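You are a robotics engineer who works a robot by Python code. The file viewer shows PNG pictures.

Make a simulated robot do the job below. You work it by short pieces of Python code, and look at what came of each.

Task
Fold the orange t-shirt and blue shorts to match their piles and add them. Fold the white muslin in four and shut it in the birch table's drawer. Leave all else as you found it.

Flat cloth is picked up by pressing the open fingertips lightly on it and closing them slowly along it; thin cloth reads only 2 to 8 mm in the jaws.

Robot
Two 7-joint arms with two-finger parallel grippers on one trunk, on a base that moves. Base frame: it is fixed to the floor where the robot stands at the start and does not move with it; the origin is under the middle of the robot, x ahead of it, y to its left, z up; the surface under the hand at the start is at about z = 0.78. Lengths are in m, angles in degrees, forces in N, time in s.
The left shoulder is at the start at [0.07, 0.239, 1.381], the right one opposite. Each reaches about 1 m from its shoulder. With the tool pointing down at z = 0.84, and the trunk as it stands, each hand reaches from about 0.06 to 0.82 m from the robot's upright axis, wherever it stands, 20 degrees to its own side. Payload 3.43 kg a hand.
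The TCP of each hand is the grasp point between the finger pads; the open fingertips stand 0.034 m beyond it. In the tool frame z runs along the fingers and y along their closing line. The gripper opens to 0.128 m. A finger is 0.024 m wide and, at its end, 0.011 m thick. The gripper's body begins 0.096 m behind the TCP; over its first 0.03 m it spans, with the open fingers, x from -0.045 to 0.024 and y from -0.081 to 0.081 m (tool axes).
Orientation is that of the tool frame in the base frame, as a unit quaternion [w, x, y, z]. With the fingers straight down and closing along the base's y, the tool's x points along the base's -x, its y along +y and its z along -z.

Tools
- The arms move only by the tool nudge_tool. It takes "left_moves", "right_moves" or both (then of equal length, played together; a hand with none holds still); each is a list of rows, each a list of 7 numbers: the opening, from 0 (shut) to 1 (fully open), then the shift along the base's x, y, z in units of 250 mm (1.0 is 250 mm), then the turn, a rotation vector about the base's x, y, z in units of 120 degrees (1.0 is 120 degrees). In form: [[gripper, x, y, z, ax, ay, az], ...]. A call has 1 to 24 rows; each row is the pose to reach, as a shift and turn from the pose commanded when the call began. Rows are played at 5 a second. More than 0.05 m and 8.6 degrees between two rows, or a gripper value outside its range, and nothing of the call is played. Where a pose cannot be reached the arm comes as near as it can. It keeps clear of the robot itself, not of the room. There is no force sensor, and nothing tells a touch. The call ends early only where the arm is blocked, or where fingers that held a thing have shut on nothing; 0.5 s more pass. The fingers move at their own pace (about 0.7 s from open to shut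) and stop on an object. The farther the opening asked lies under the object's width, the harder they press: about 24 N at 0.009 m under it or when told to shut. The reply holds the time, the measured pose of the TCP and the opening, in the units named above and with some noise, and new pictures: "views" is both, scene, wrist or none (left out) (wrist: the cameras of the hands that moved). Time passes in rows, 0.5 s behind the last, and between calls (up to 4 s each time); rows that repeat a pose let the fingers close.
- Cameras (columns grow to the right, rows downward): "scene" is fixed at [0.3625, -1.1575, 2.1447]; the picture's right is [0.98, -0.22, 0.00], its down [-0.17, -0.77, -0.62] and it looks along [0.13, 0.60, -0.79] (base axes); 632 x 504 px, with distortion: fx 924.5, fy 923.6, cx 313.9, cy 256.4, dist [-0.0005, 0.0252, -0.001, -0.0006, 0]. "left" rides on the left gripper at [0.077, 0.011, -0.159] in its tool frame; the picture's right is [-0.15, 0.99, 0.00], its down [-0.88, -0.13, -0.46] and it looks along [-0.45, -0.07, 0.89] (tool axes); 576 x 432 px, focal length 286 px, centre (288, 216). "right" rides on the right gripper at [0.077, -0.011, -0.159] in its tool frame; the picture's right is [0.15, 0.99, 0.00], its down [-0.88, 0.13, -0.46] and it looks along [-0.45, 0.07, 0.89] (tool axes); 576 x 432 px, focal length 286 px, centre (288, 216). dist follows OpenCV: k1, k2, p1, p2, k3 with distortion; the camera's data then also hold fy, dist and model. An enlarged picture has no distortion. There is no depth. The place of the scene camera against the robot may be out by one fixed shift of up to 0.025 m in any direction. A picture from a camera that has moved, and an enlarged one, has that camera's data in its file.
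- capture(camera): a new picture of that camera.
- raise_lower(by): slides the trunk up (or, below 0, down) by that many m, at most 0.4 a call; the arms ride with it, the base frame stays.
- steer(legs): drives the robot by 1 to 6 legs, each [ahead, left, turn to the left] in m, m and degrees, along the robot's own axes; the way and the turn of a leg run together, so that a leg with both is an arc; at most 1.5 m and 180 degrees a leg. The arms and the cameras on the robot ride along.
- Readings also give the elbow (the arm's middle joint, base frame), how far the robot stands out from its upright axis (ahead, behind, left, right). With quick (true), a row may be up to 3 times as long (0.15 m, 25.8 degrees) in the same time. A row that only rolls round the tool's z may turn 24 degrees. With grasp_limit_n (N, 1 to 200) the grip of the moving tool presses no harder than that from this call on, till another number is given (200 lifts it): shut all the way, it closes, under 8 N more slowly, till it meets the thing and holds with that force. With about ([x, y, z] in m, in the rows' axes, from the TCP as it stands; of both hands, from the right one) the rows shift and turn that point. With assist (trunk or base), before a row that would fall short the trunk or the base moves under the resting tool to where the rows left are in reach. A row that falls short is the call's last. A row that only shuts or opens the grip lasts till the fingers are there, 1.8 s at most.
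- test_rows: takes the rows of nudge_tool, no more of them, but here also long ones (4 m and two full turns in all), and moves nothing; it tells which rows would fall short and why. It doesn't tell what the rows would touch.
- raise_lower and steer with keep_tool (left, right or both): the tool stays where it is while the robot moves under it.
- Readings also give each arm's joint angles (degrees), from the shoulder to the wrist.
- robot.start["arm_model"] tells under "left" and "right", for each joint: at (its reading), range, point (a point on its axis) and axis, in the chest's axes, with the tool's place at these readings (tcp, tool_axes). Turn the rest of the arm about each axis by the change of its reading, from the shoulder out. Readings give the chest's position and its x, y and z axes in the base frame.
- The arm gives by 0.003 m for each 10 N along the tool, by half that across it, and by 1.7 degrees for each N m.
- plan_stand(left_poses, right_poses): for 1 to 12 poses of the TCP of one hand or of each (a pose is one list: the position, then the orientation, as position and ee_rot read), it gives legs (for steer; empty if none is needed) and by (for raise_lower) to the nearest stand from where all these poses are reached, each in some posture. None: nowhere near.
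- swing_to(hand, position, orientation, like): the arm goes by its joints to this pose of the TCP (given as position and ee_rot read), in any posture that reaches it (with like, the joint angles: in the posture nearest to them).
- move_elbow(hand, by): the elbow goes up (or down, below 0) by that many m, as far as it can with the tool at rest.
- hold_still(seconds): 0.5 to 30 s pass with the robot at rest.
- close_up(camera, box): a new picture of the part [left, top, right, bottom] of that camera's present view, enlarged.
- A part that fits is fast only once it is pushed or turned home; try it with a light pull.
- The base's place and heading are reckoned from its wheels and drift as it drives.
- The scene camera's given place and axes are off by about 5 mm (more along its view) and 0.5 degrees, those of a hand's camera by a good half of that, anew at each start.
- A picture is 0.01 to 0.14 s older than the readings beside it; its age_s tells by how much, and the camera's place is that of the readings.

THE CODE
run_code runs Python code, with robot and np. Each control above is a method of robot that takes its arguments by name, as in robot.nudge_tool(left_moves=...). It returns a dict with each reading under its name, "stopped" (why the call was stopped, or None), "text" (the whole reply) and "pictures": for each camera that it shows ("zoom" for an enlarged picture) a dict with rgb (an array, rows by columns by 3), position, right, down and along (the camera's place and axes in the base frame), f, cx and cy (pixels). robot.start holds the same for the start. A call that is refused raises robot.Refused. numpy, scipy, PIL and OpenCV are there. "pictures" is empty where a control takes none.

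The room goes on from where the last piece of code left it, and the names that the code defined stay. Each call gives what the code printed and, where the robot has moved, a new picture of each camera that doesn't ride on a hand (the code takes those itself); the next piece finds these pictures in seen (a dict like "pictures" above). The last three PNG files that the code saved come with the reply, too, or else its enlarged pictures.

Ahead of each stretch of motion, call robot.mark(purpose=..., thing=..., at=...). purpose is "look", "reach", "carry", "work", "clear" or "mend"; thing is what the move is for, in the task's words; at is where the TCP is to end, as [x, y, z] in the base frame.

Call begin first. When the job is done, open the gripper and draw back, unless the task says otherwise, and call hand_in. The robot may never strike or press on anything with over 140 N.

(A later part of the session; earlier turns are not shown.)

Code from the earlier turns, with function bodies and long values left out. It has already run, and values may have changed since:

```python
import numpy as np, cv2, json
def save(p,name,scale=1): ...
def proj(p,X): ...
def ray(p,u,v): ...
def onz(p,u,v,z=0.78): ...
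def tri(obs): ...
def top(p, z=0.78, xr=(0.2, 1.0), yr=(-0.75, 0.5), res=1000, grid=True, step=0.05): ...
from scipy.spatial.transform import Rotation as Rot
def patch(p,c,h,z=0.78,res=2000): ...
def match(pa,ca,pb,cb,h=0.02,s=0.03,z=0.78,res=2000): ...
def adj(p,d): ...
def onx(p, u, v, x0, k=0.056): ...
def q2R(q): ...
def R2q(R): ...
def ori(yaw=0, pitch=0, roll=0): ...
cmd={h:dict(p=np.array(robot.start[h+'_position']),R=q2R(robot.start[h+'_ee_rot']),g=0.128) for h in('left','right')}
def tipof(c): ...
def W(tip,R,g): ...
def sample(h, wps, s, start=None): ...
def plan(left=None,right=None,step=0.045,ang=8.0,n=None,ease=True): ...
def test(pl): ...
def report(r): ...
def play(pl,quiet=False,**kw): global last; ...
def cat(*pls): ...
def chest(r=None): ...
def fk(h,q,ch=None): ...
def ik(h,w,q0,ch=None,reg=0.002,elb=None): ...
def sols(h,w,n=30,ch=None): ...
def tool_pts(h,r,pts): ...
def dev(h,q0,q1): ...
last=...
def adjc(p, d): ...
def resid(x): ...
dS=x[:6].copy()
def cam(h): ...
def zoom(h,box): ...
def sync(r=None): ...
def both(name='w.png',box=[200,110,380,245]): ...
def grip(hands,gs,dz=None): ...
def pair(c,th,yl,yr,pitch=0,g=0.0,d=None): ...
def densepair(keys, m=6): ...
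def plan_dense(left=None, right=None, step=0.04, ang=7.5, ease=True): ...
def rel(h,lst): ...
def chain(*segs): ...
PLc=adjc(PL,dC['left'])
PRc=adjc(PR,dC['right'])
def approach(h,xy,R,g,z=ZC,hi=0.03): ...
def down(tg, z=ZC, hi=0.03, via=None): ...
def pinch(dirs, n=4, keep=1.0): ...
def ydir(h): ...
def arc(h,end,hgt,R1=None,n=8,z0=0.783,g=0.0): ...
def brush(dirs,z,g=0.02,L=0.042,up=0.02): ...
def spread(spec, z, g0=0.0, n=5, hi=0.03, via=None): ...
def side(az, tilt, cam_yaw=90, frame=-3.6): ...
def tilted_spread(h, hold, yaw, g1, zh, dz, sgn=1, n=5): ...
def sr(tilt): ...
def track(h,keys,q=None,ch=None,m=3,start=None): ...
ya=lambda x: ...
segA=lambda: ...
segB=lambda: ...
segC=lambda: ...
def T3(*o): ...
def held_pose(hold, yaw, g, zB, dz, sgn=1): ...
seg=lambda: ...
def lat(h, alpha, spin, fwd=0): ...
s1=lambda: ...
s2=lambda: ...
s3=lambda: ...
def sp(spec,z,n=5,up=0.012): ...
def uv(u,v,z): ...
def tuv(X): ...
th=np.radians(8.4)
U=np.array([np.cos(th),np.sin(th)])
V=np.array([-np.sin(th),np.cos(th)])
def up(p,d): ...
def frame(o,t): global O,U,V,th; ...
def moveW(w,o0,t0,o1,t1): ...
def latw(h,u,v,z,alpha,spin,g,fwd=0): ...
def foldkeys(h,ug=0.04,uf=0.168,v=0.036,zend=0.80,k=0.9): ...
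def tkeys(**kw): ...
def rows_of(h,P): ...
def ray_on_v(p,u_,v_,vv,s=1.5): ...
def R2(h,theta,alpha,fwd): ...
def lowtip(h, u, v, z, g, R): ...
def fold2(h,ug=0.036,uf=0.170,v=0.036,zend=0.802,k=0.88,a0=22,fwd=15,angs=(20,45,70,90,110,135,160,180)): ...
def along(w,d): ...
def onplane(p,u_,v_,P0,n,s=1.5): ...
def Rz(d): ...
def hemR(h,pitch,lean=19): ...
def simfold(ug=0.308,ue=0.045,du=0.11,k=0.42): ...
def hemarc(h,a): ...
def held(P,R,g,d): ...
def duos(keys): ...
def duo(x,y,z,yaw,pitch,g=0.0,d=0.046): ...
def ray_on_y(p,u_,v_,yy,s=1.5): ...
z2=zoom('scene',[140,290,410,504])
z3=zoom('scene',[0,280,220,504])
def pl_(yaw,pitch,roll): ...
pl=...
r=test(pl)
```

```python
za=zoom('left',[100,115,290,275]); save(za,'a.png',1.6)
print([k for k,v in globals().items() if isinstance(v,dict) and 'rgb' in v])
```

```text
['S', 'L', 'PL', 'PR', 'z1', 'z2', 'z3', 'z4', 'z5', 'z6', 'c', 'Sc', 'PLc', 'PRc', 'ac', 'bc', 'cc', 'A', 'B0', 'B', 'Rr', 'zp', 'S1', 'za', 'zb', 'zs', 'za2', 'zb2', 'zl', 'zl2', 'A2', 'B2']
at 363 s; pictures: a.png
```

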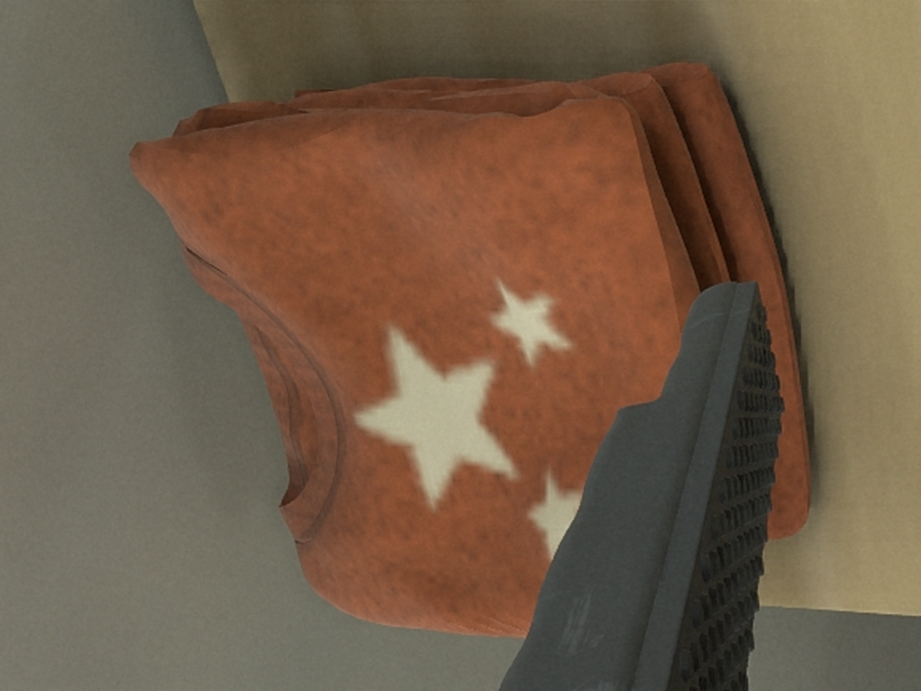

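```python
robot.mark(purpose='reach',thing='blue shorts',at=[0.59,-0.38,0.91])
def resync(r):
    global last
    last=r
    for h in('left','right'):
        cmd[h]['p']=np.array(r[h+'_position']); cmd[h]['R']=q2R(r[h+'_ee_rot'])
r=robot.steer(legs=[[-0.02,-0.32,0]]); resync(r); print(r['text'])
A=cam('left'); B=cam('right'); S=cam('scene'); save(A,'l.png',2); save(B,'r.png',2)
```

```text
t: 365.8
left_position: [0.5945, -0.1309, 0.9368]
left_ee_rot: [0.109, -0.657, 0.729, -0.158]
left_finger_gap: 0.0305
left_joint angles: [33.1, 32.1, -44.5, 108.0, -145.9, 88.7, -48.1]
left_elbow: [0.273, 0.125, 1.08]
right_position: [0.5787, -0.3928, 0.9116]
right_ee_rot: [0.008, 0.714, 0.67, 0.203]
right_finger_gap: 0.0305
right_joint angles: [26.3, 15.3, -36.2, 103.3, -150.9, 90.8, -44.1]
right_elbow: [0.258, -0.657, 1.018]
trunk travel left (down, up): [-0.861, 0.079]
robot x, y, heading: [-0.0186, -0.3279, 0.1]
stands out: [0.65, 0.3, 0.53, 0.41]
chest position: [-0.0165, -0.323, 1.3809]
chest axes: [[1.0, 0.0001, -0.0035], [-0.0001, 1.0, 0.0002], [0.0035, -0.0002, 1.0]]
at 366 s; pictures: scene, l.png, r.png
```

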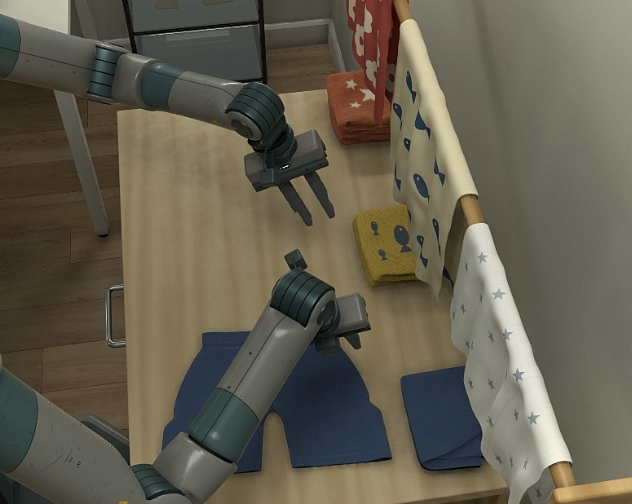

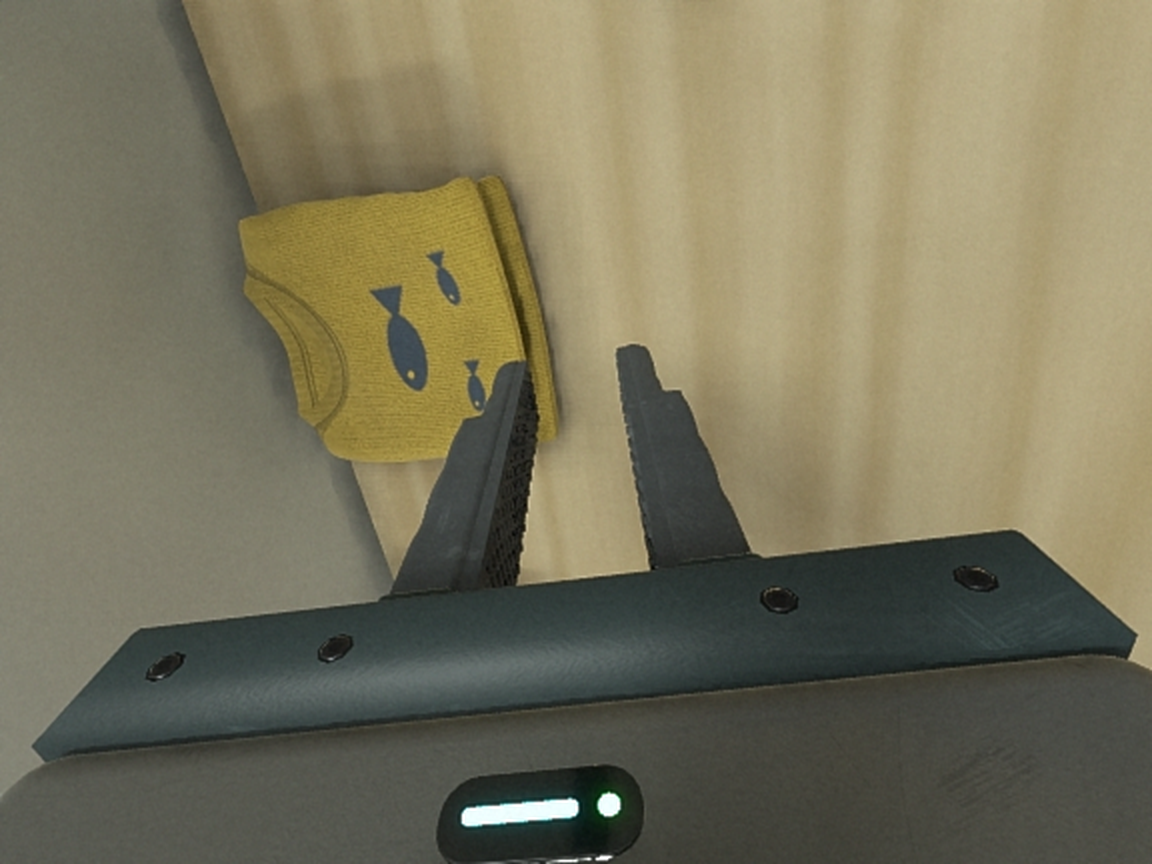

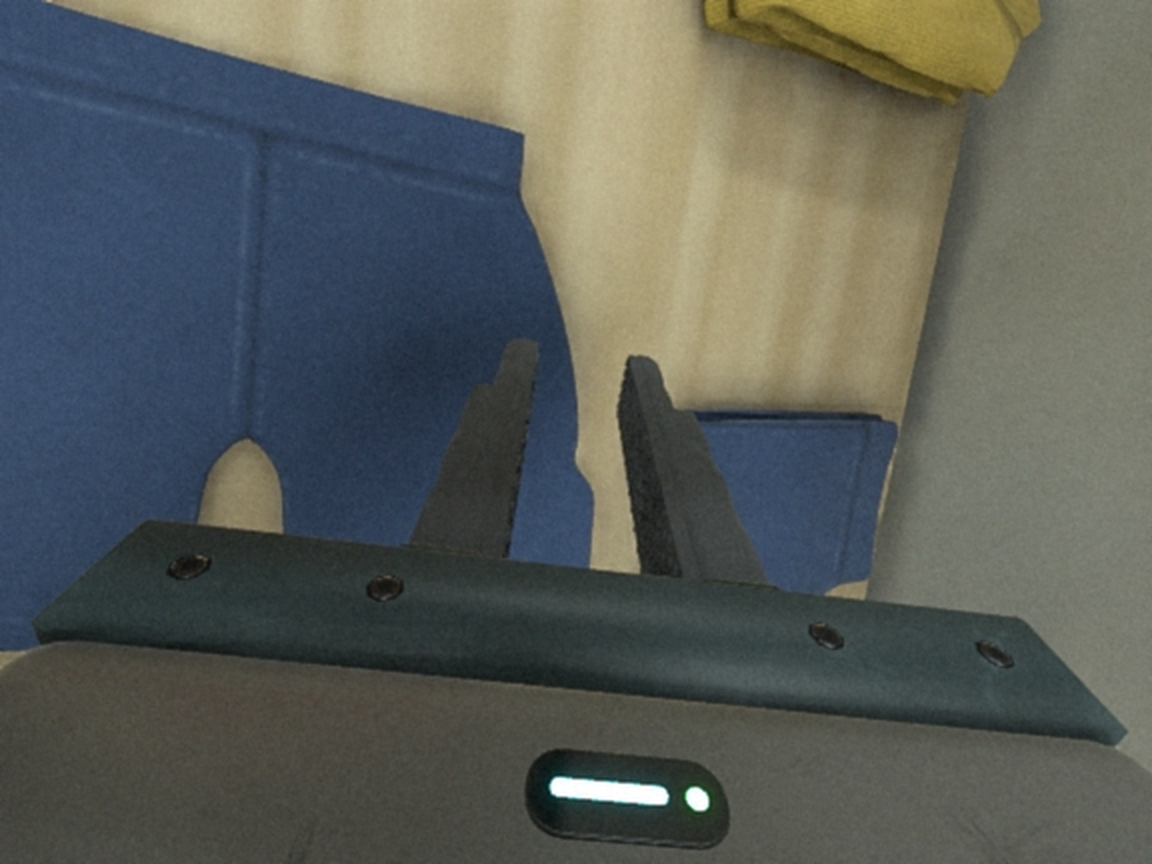

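```python
print('waist',onz(B,524/2,133/2,0.782).round(4),'crotch',onz(B,247/2,437/2,0.781).round(4),'notch',onz(B,577/2,462/2,0.781).round(4))
zy=zoom('scene',[345,195,445,295]); save(zy,'a.png',1.5)
save(np.hstack([top(p,0.782,xr=(0.40,0.70),yr=(-0.5,-0.22),res=2400,step=0.02) for p in (B,z2)]),'t.png')
```

```text
waist [ 0.5918 -0.2773  0.782 ] crotch [ 0.4623 -0.4237  0.781 ] notch [ 0.6259 -0.4441  0.781 ]
at 366 s; pictures: a.png, t.png
```

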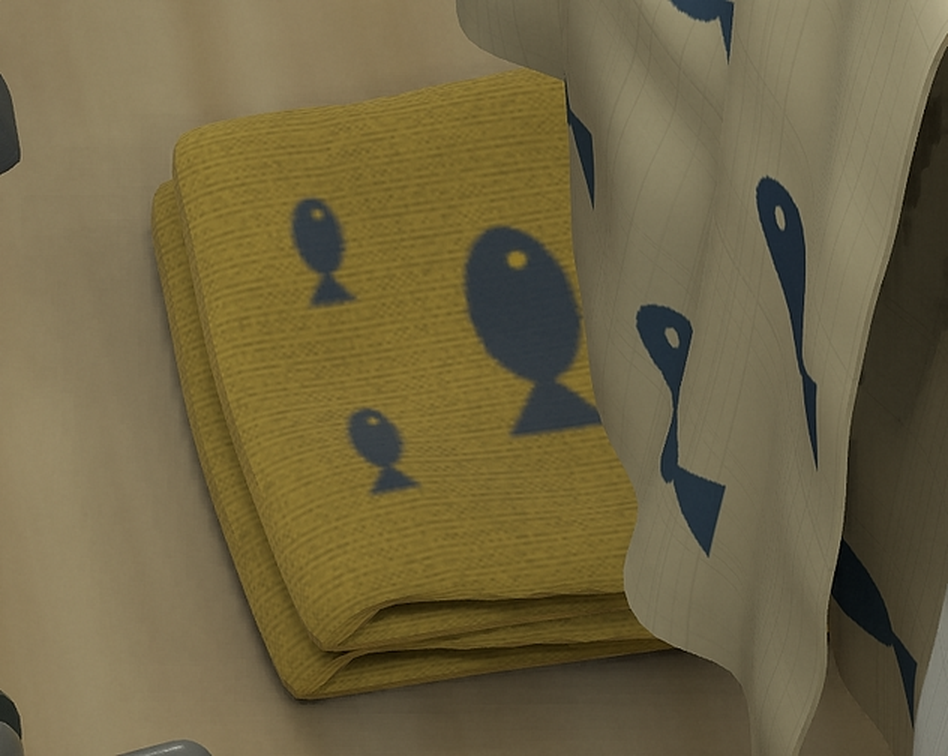

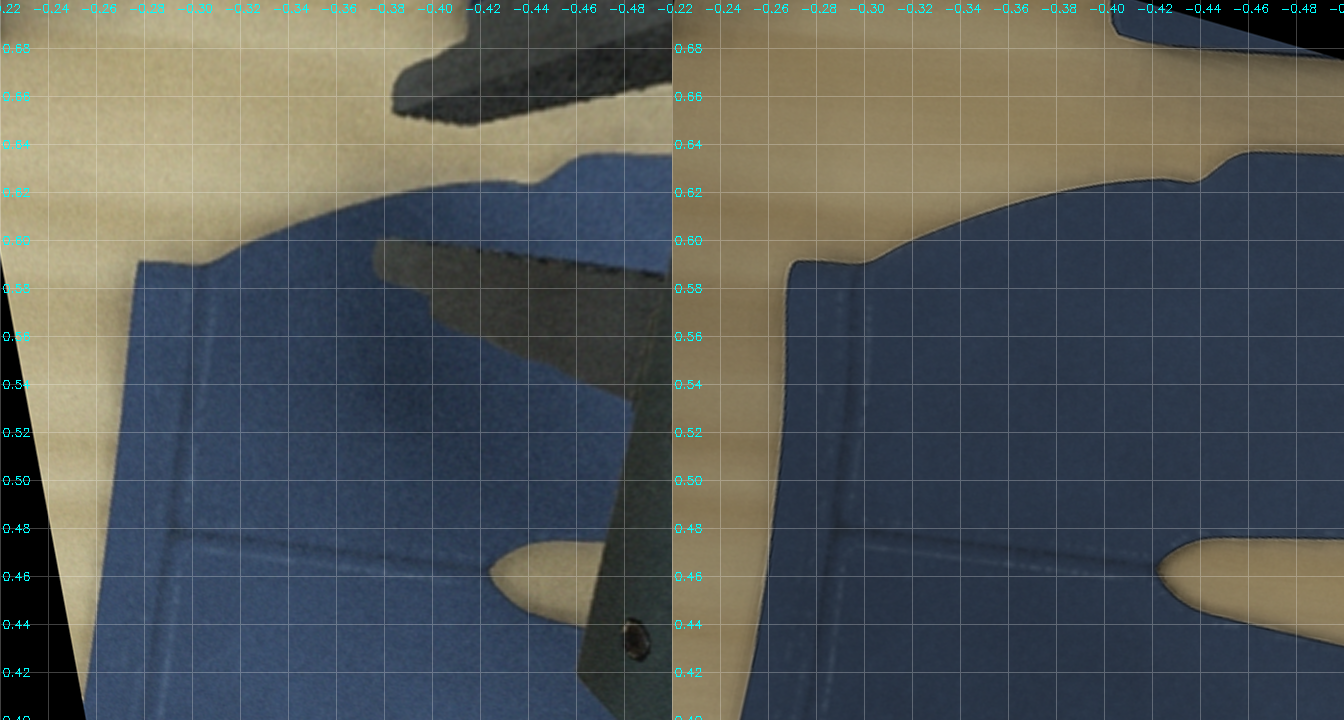

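```python
dS=dS+np.array([0,-0.002,0,0,0,0])
frame([0.462,-0.424],-6.8); U3=np.r_[U,0]; V3=np.r_[V,0]
def sR(h,pitch,lean=4):
    s=1 if h=='left' else -1
    return Rot.from_rotvec([0,0,th])*Rot.from_rotvec([0,-np.radians(pitch),0])*ori(s*90,0,-s*lean)
PV={'left':0.118,'right':-0.082}; PS={'left':0.081,'right':0.147}
robot.mark(purpose='reach',thing='blue shorts, far side',at=uv(0.161,-0.082,0.815))
pl=plan(**{h:[W(uv(PS[h]+0.014,PV[h]+(0.03 if h=='left' else 0.015),0.85),sR(h,8),0.028),W(uv(PS[h]+0.014,PV[h],0.812),sR(h,0),0.028)] for h in PV})
def sarc(h,a):
    t=np.radians(a); s=PS[h]; return W(uv(0.004+(s-0.004)*np.cos(t),PV[h],0.783+0.013*a/180+0.85*s*np.sin(t)),sR(h,14*a/180),0)
tkeys(**{h:pl[h]+[sarc(h,a) for a in (0,45,90,135,180)] for h in PV})
r=test(pl)
if 'every row' in r['text']:
    play(pl); A=cam('left'); B=cam('right'); save(B,'r.png',2)
    save(np.hstack([top(A,0.782,xr=(0.46,0.70),yr=(-0.46,-0.22),res=2600,step=0.02),top(B,0.782,xr=(0.46,0.70),yr=(-0.62,-0.38),res=2600,step=0.02)]),'t.png')
```

```text
every row is in reach
6 rows: every row is in reach
left tip [ 0.5706 -0.3165  0.8112] err mm [ 0.2  1.6 -0.8] deg 0.1 gap 0.0273 elbow [0.345, -0.042, 1.073] q [41.6, 9.1, -57.7, 78.7, -138.5, 92.9, -44.3]
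right tip [ 0.6119 -0.5241  0.8125] err mm [-0.3  0.3  0.5] deg 0.2 gap 0.0275 elbow [0.306, -0.7, 1.066] q [35.6, 21.5, -38.8, 80.0, -139.9, 94.9, -51.9]
t 368.3 stopped None chest [-0.0156, -0.3235, 1.3809]
at 368 s; pictures: scene, r.png, t.png
```

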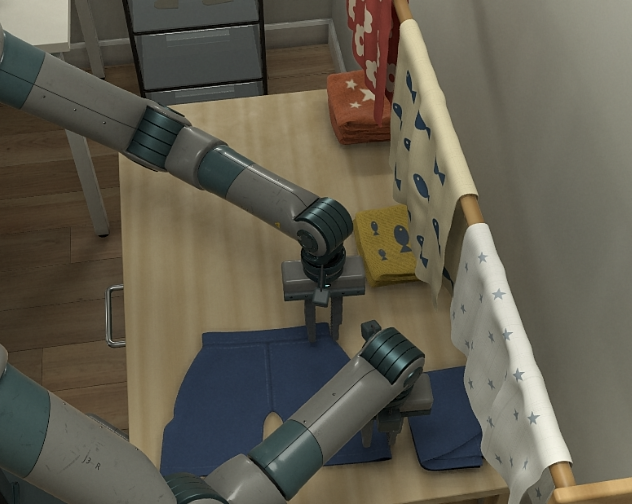

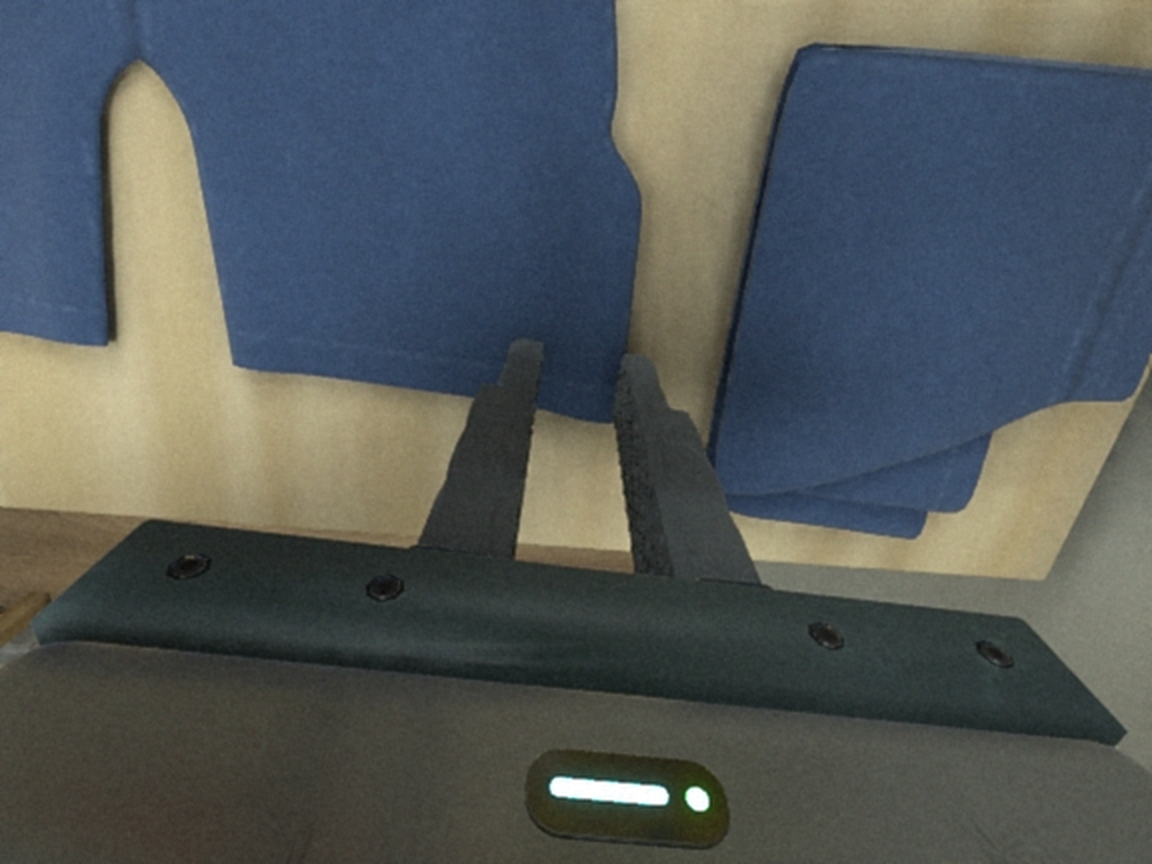

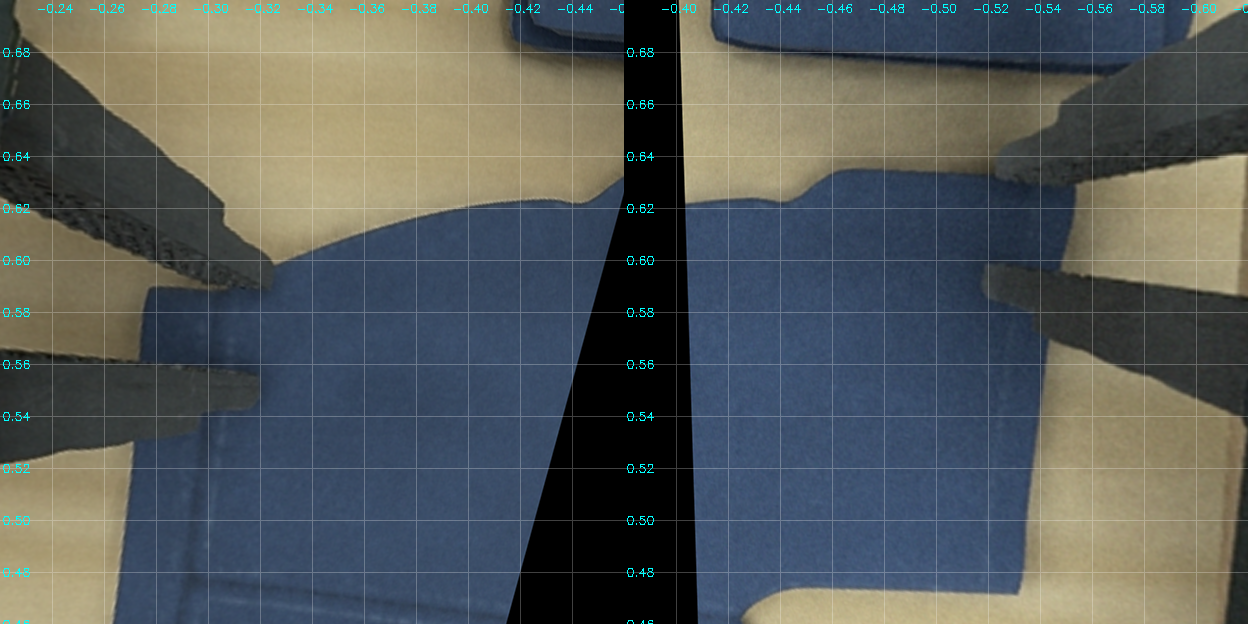

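```python
zp=zoom('right',[340,10,576,290]); save(zp,'a.png',1.6); Bp=B; Ap=A
pl={h:[W(uv(PS[h]+0.014,PV[h],z),sR(h,0),0.028) for z in (0.797,0.789,0.784,0.7806)] for h in PV}
play(pl)
pl=pinch({'left':-U,'right':-U},n=4)
play(pl); za,zb=both(box=[210,120,370,240])
```

```text
left tip [ 0.5704 -0.3167  0.7836] err mm [0.  1.4 3. ] deg 0.1 gap 0.0273 elbow [0.341, -0.048, 1.069] q [40.8, 8.5, -58.8, 74.6, -139.2, 89.0, -45.8]
right tip [ 0.6124 -0.5235  0.7834] err mm [0.2 0.8 2.8] deg 0.2 gap 0.0275 elbow [0.304, -0.693, 1.062] q [35.1, 20.6, -40.0, 75.7, -140.6, 90.7, -53.4]
t 369.5 stopped None chest [-0.0171, -0.3234, 1.3812]
left tip [ 0.5611 -0.3164  0.7841] err mm [2.4 0.5 3.5] deg 0.6 gap 0.0057 elbow [0.336, -0.041, 1.064] q [39.9, 9.4, -59.2, 77.3, -139.6, 89.4, -44.5]
right tip [ 0.6024 -0.5214  0.7834] err mm [1.9 1.6 2.8] deg 0.4 gap 0.0 elbow [0.295, -0.695, 1.055] q [33.5, 20.9, -39.1, 78.4, -141.5, 91.6, -52.7]
t 370.7 stopped None chest [-0.0168, -0.3235, 1.3811]
at 371 s; pictures: scene, a.png, w.png
```

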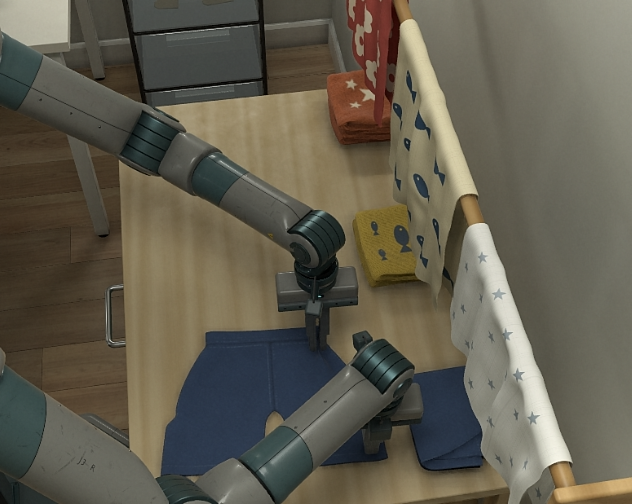

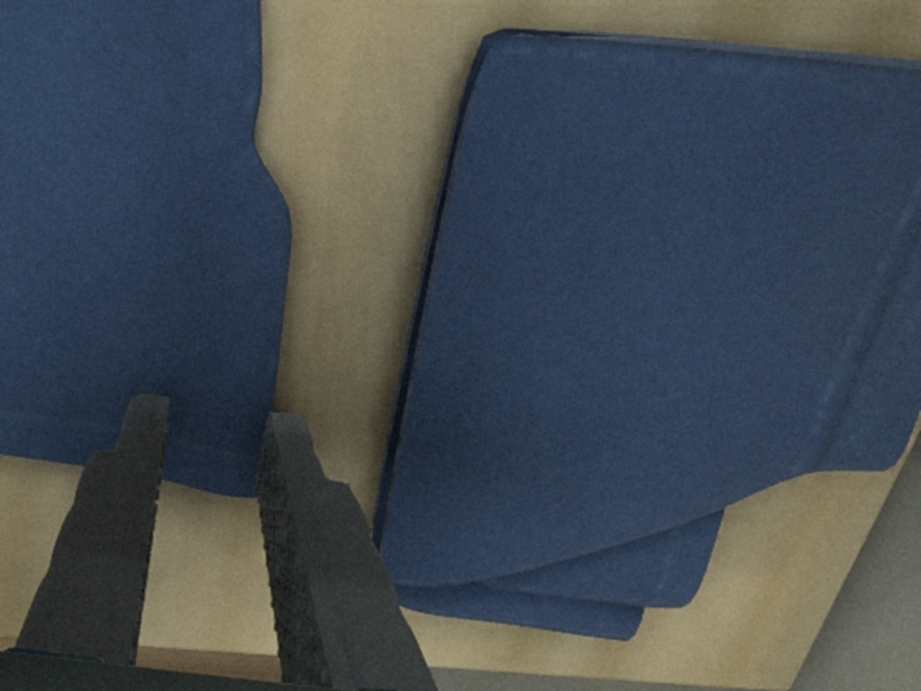

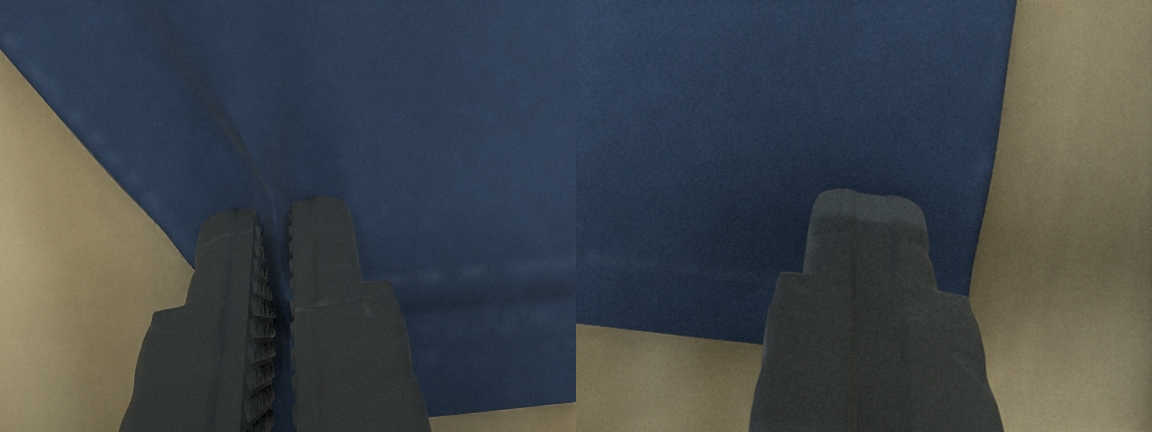

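```python
e=onz(zb,970-576,295,0.782); print(tuv(e), tuv(onz(zb,1015-576,5,0.782)), tuv(onz(zb,760-576,343,0.782)))
ue_=tuv(e)[0]; g=0.042; uc_=ue_-0.009-g/2; PS['right']=uc_-g/2; print(PS)
robot.mark(purpose='mend',thing='blue shorts, far leg hem',at=uv(uc_,-0.08,0.815))
R=sR('right',0,0); PV['right']=-0.080
pl={'right':[W(uv(0.149,-0.082,0.792),sR('right',0,2),0.0),W(uv(uc_,-0.08,0.796),R,0.02),W(uv(uc_,-0.08,0.793),R,g),W(uv(uc_,-0.08,0.787),R,g),W(uv(uc_,-0.08,0.783),R,g),W(uv(uc_,-0.08,0.7795),R,g)]}
play(pl)
play(pinch({'right':-U},n=6)); zb=zoom('right',[210,120,370,240]); save(zb,'b.png',1.5)
```

```text
[ 0.1761 -0.0873  0.782 ] [ 0.1735 -0.0299  0.782 ] [ 0.1343 -0.1041  0.782 ]
{'left': 0.081, 'right': np.float64(0.12510000000000002)}
left tip [ 0.5605 -0.3161  0.7841] err mm [1.8 0.8 3.5] deg 0.6 gap 0.0057 elbow [0.335, -0.041, 1.064] q [39.9, 9.4, -59.2, 77.4, -139.5, 89.5, -44.5]
right tip [ 0.5975 -0.5197  0.7829] err mm [0.  1.1 3.4] deg 0.3 gap 0.0421 elbow [0.304, -0.691, 1.061] q [35.3, 20.5, -43.4, 78.2, -142.9, 93.6, -49.3]
t 372.3 stopped None chest [-0.0172, -0.3235, 1.3807]
left tip [ 0.5606 -0.316   0.7841] err mm [2.  0.8 3.5] deg 0.5 gap 0.0057 elbow [0.336, -0.041, 1.064] q [39.9, 9.4, -59.1, 77.4, -139.5, 89.5, -44.5]
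right tip [ 0.5809 -0.5175  0.7832] err mm [2.  1.  3.7] deg 0.4 gap 0.0081 elbow [0.292, -0.7, 1.054] q [33.3, 21.8, -43.6, 82.5, -143.1, 94.2, -47.2]
t 374.1 stopped None chest [-0.0169, -0.3234, 1.3805]
at 374 s; pictures: scene, b.png
```

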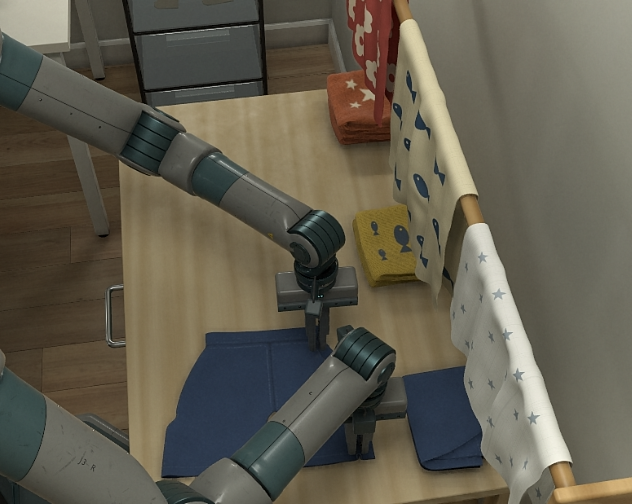

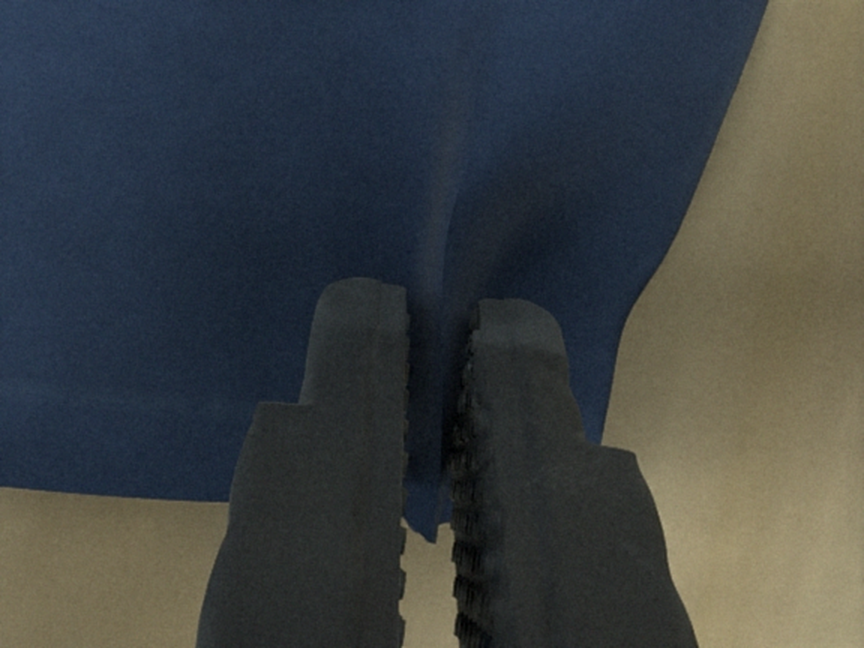

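```python
PS={'left':0.083,'right':0.128}
def sarc(h,a):
    t=np.radians(a); s=PS[h]; return W(uv(0.004+(s-0.004)*np.cos(t),PV[h],0.783+0.015*a/180+0.86*s*np.sin(t)),sR(h,14*a/180,min(4,a/5) if h=='right' else 4),0)
robot.mark(purpose='work',thing='blue shorts, fold leg on leg',at=uv(-0.12,-0.08,0.83))
pl={h:[sarc(h,a) for a in (5,15,28,42,56,70,84,98,112,124,132)] for h in PV}
tkeys(**{h:pl[h]+[sarc(h,a) for a in (150,165,180)] for h in PV})
play(pl); A=cam('left'); B=cam('right'); save(A,'l.png',2); save(B,'r.png',2)
save(np.hstack([top(p,0.782,xr=(0.22,0.52),yr=(-0.58,-0.22),res=1800,step=0.02) for p in (A,B)]),'t.png')
```

```text
every row is in reach
left tip [ 0.4279 -0.3002  0.8466] err mm [ 0.5  0.9 -0.4] deg 0.1 gap 0.0051 elbow [0.302, 0.05, 1.061] q [37.1, 22.3, -73.0, 116.1, -145.8, 96.0, -18.2]
right tip [ 0.3745 -0.493   0.8765] err mm [0.5 1.  0.7] deg 0.3 gap 0.0046 elbow [0.206, -0.815, 1.071] q [24.1, 39.9, -59.0, 134.4, -146.7, 100.4, -12.4]
t 376.9 stopped None chest [-0.0172, -0.3236, 1.3804]
at 377 s; pictures: scene, l.png, r.png, t.png
```

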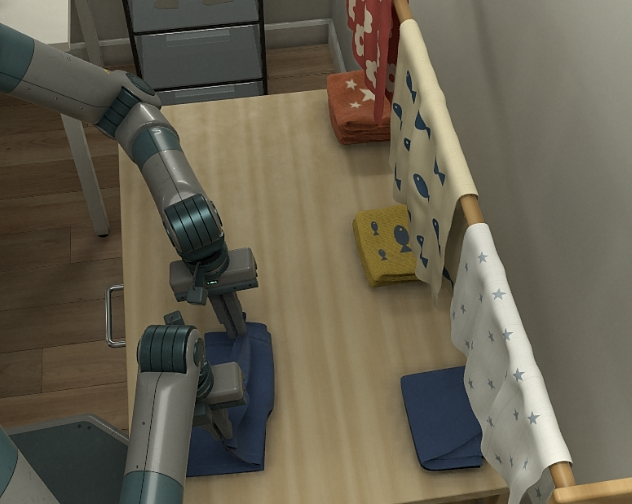

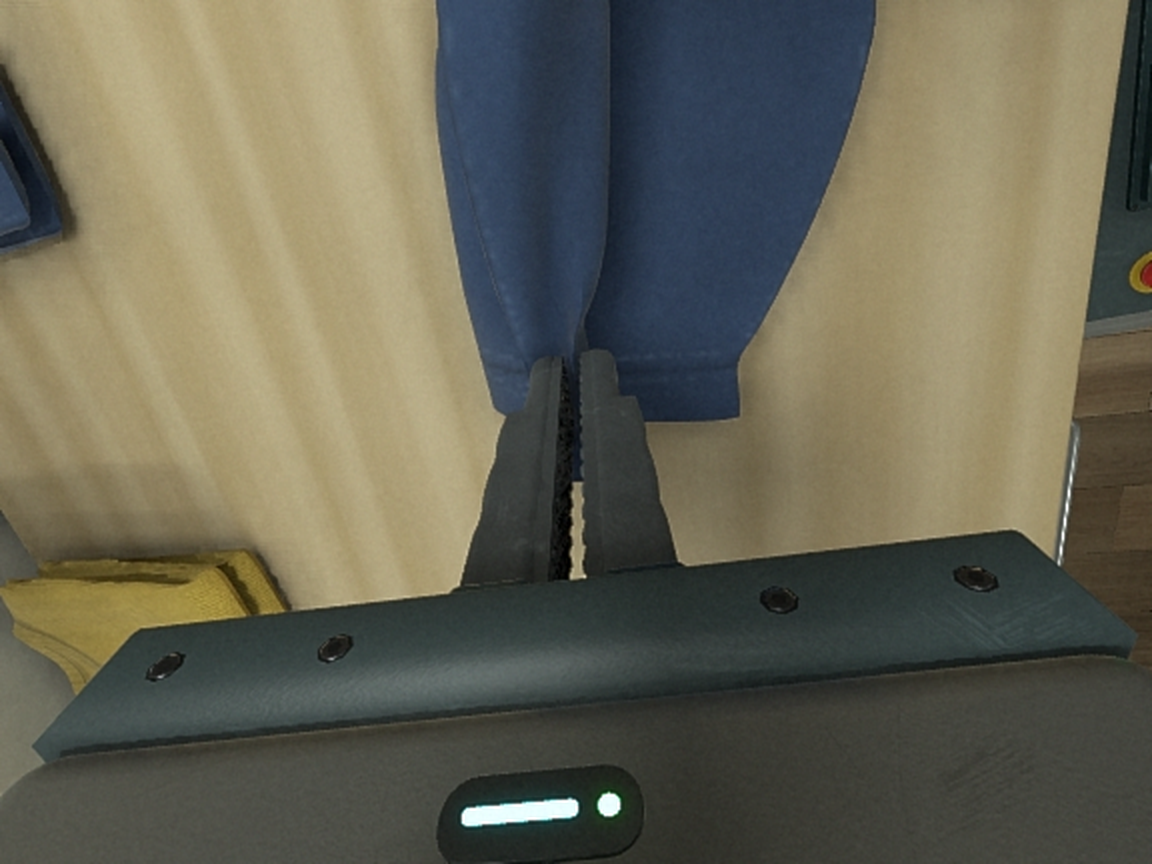

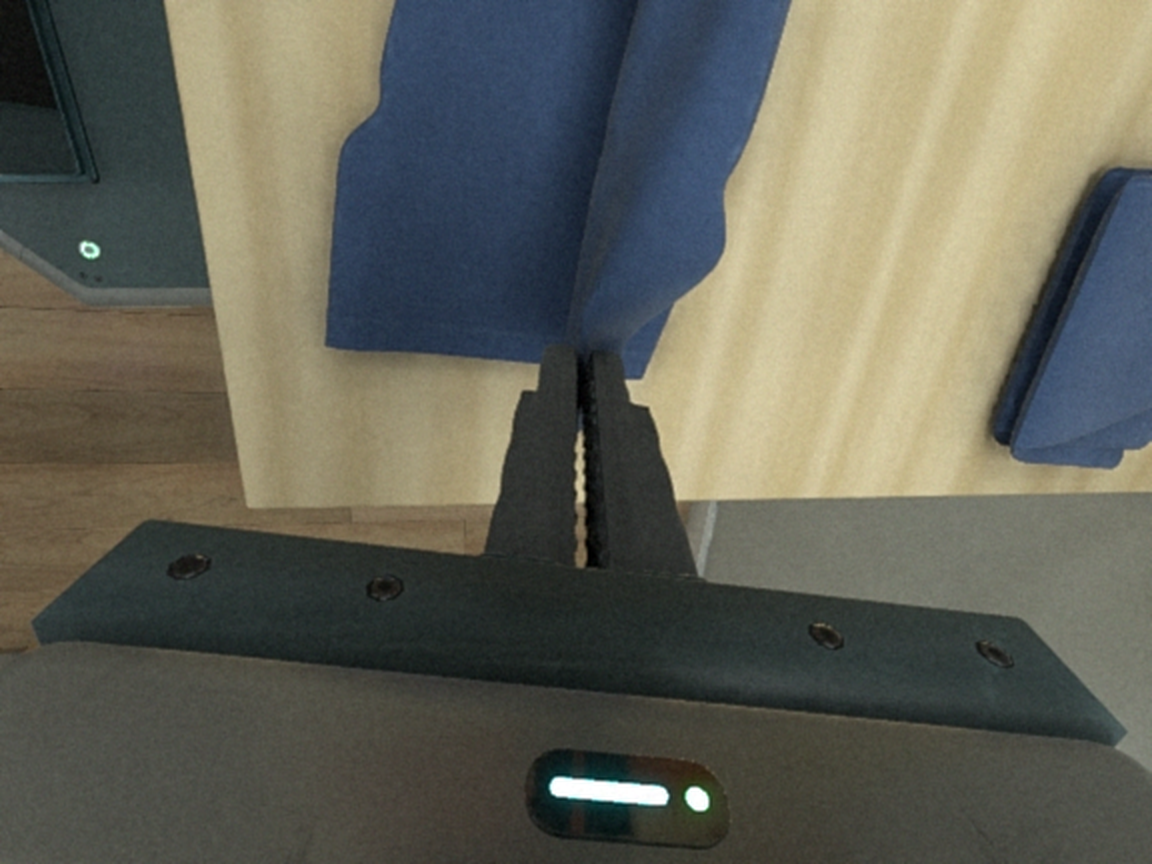

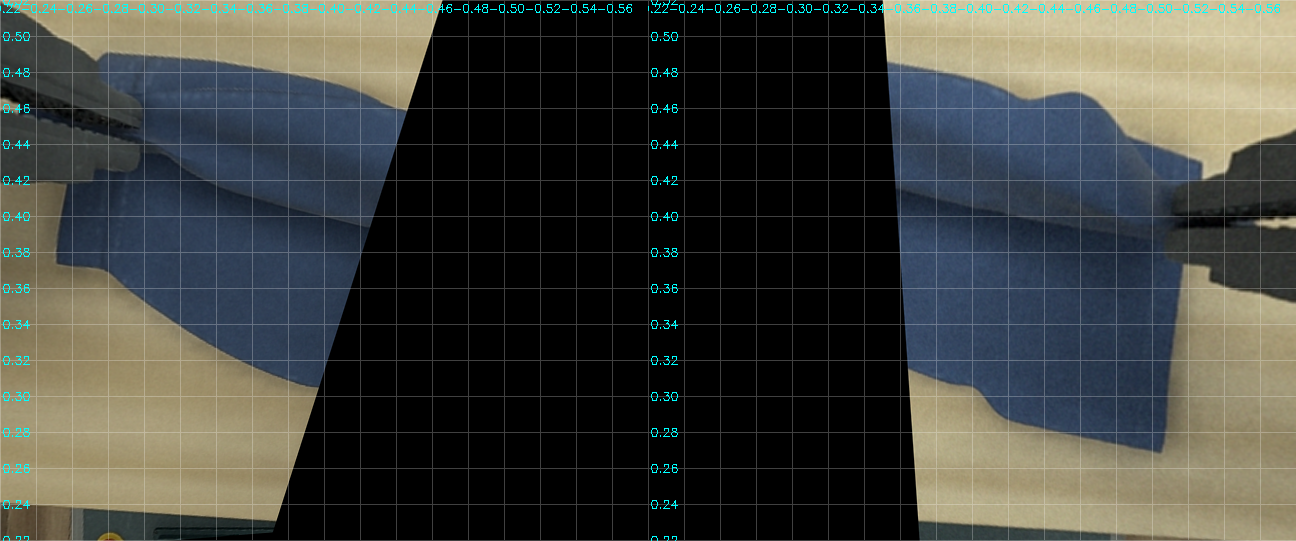

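```python
pl={h:[sarc(h,a) for a in (140,152,164,174,180)] for h in PV}
play(pl); zs=zoom('scene',[140,300,330,490]); save(zs,'s.png',1.4)
T={h:tipof(cmd[h]).copy() for h in PV}
robot.mark(purpose='clear',thing='blue shorts',at=uv(-0.09,-0.07,0.88))
pl=chain(lambda:{h:[W(T[h]-U3*d+[0,0,z],cmd[h]['R'],g) for d,z,g in((0.005,0.001,0.014),(0.012,0.003,0.028),(0.02,0.008,0.042))] for h in PV},
  lambda:plan(**{h:[W(T[h]-U3*0.022+[0,0,0.04],sR(h,10),0.042),W(uv(-0.04 if h=='left' else -0.06,PV[h],0.865),sR(h,0),0.02)] for h in PV}))
r=test(pl)
if 'every row' in r['text']:
    play(pl); A=cam('left'); B=cam('right'); save(A,'l.png',2); save(B,'r.png',2)
```

```text
left tip [ 0.4016 -0.2971  0.7982] err mm [0.1 0.9 0.2] deg 0.3 gap 0.0051 elbow [0.269, 0.061, 1.041] q [32.0, 23.9, -77.6, 115.6, -155.8, 89.9, -16.6]
right tip [ 0.3334 -0.488   0.7989] err mm [0.2 1.2 0.9] deg 0.2 gap 0.0046 elbow [0.151, -0.816, 1.05] q [15.0, 40.3, -66.1, 130.1, -163.4, 90.4, -11.4]
t 378.6 stopped None chest [-0.0179, -0.3235, 1.3805]
7 rows: every row is in reach
left tip [ 0.4368 -0.3007  0.8649] err mm [ 0.6  1.4 -0.1] deg 0.2 gap 0.02 elbow [0.333, 0.037, 1.082] q [42.0, 20.3, -69.9, 109.8, -131.3, 99.1, -20.5]
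right tip [ 0.3926 -0.4954  0.8657] err mm [-0.3  0.8  0.7] deg 0.3 gap 0.0203 elbow [0.253, -0.824, 1.108] q [34.6, 41.5, -64.7, 124.8, -130.2, 94.3, -12.2]
t 380.9 stopped None chest [-0.017, -0.3236, 1.3804]
at 381 s; pictures: scene, s.png, l.png, r.png
```

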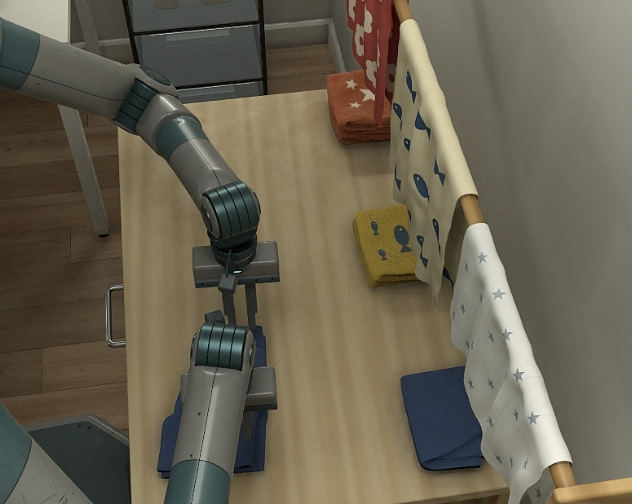

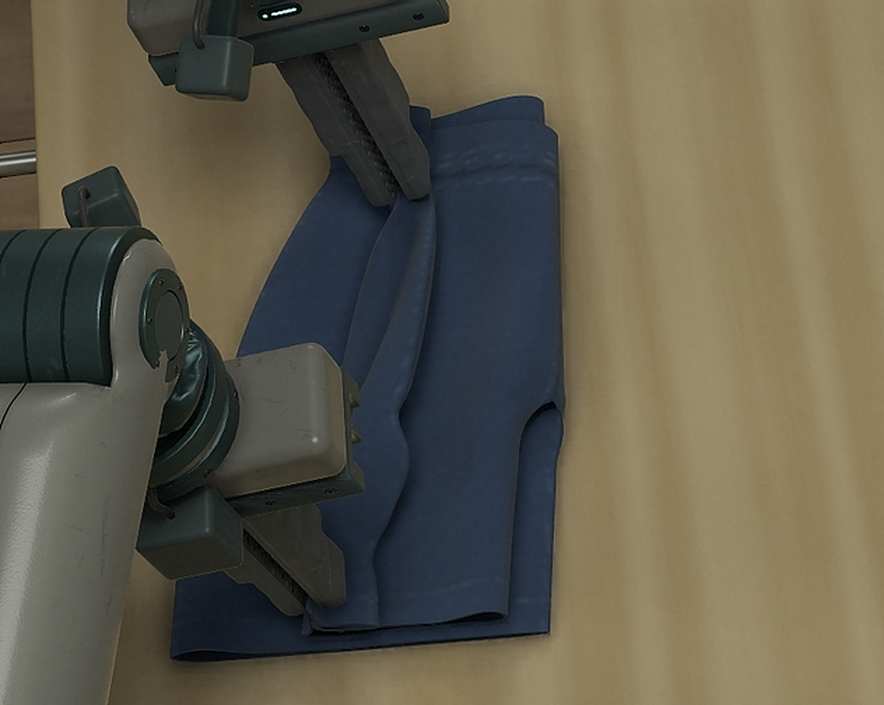

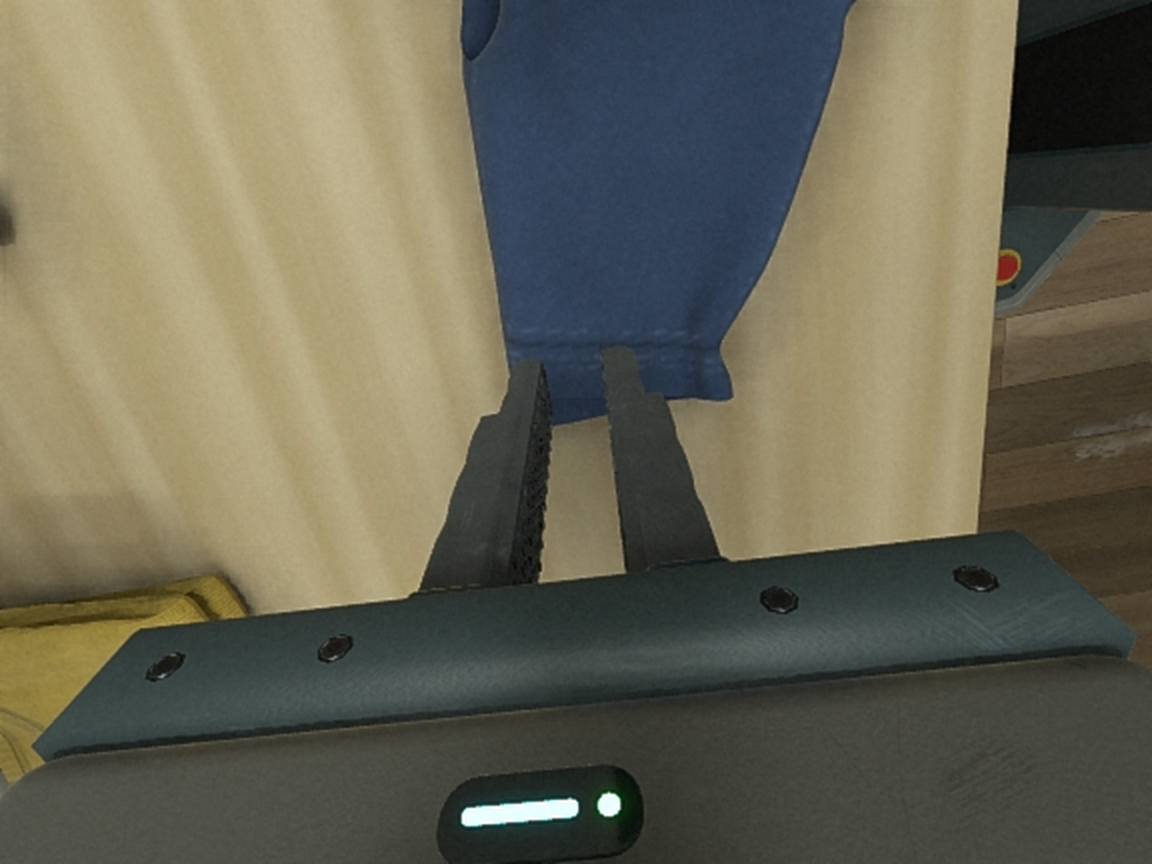

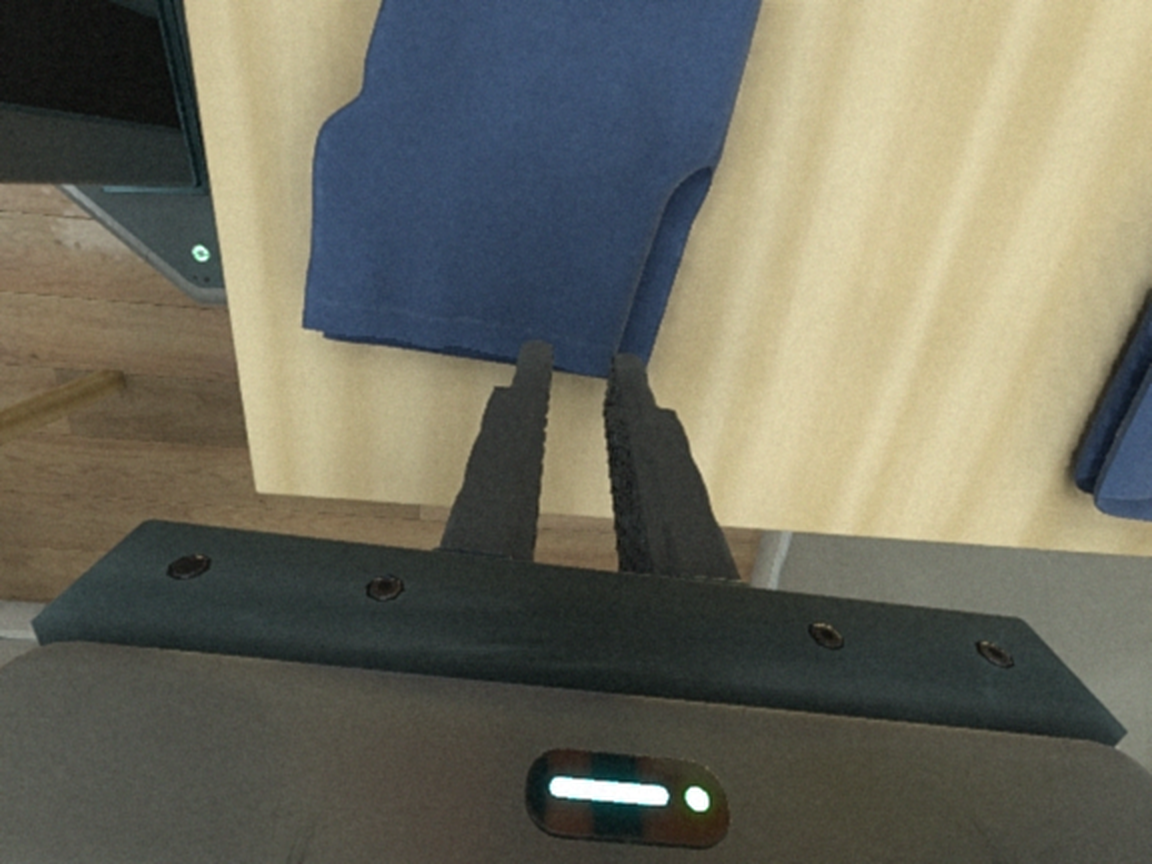

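```python
print('rack foot',onz(B,120/2,378/2,0.0))
z1=zoom('scene',[385,350,525,490])
for nm,a,b in(('spine+y',(495,32),(205,152)),('leg2',(632,638),(660,660)),('spine -y top',(385,580),(325,645)),('cross',(470,582),(395,630))):
    print(nm,end=' ');T3((zp,*a,1.6),(z1,*b,1.6))
for z in (0.797,0.81):
    print(z,[onz(zp,u/1.6,v/1.6,z)[:2].round(3) for u,v in((495,32),(385,580),(890,468),(810,472),(688,605),(632,638))])
zb=zoom('right',[496,130,576,270]); za=zoom('left',[0,70,60,170]); save(zb,'b.png',1.4)
save(np.hstack([top(p,0.786,xr=(0.22,0.50),yr=(-0.56,-0.22),res=1800,step=0.02) for p in (A,B)]),'t.png')
```

```text
rack foot [-0.47012151 -0.78861203  0.        ]
spine+y [ 0.6838 -0.4172  0.8001] [0.0023 0.0023]
leg2 [ 0.7625 -0.5959  0.8023] [0.0001 0.0001]
spine -y top [ 0.6734 -0.5735  0.8046] [0.0015 0.0015]
cross [ 0.697  -0.5729  0.806 ] [0.0026 0.0026]
0.797 [array([ 0.683, -0.417]), array([ 0.674, -0.578]), array([ 0.834, -0.533]), array([ 0.808, -0.535]), array([ 0.783, -0.585]), array([ 0.766, -0.599])]
0.81 [array([ 0.678, -0.42 ]), array([ 0.67, -0.57]), array([ 0.82 , -0.528]), array([ 0.796, -0.53 ]), array([ 0.772, -0.578]), array([ 0.757, -0.591])]
at 381 s; pictures: b.png, t.png
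```

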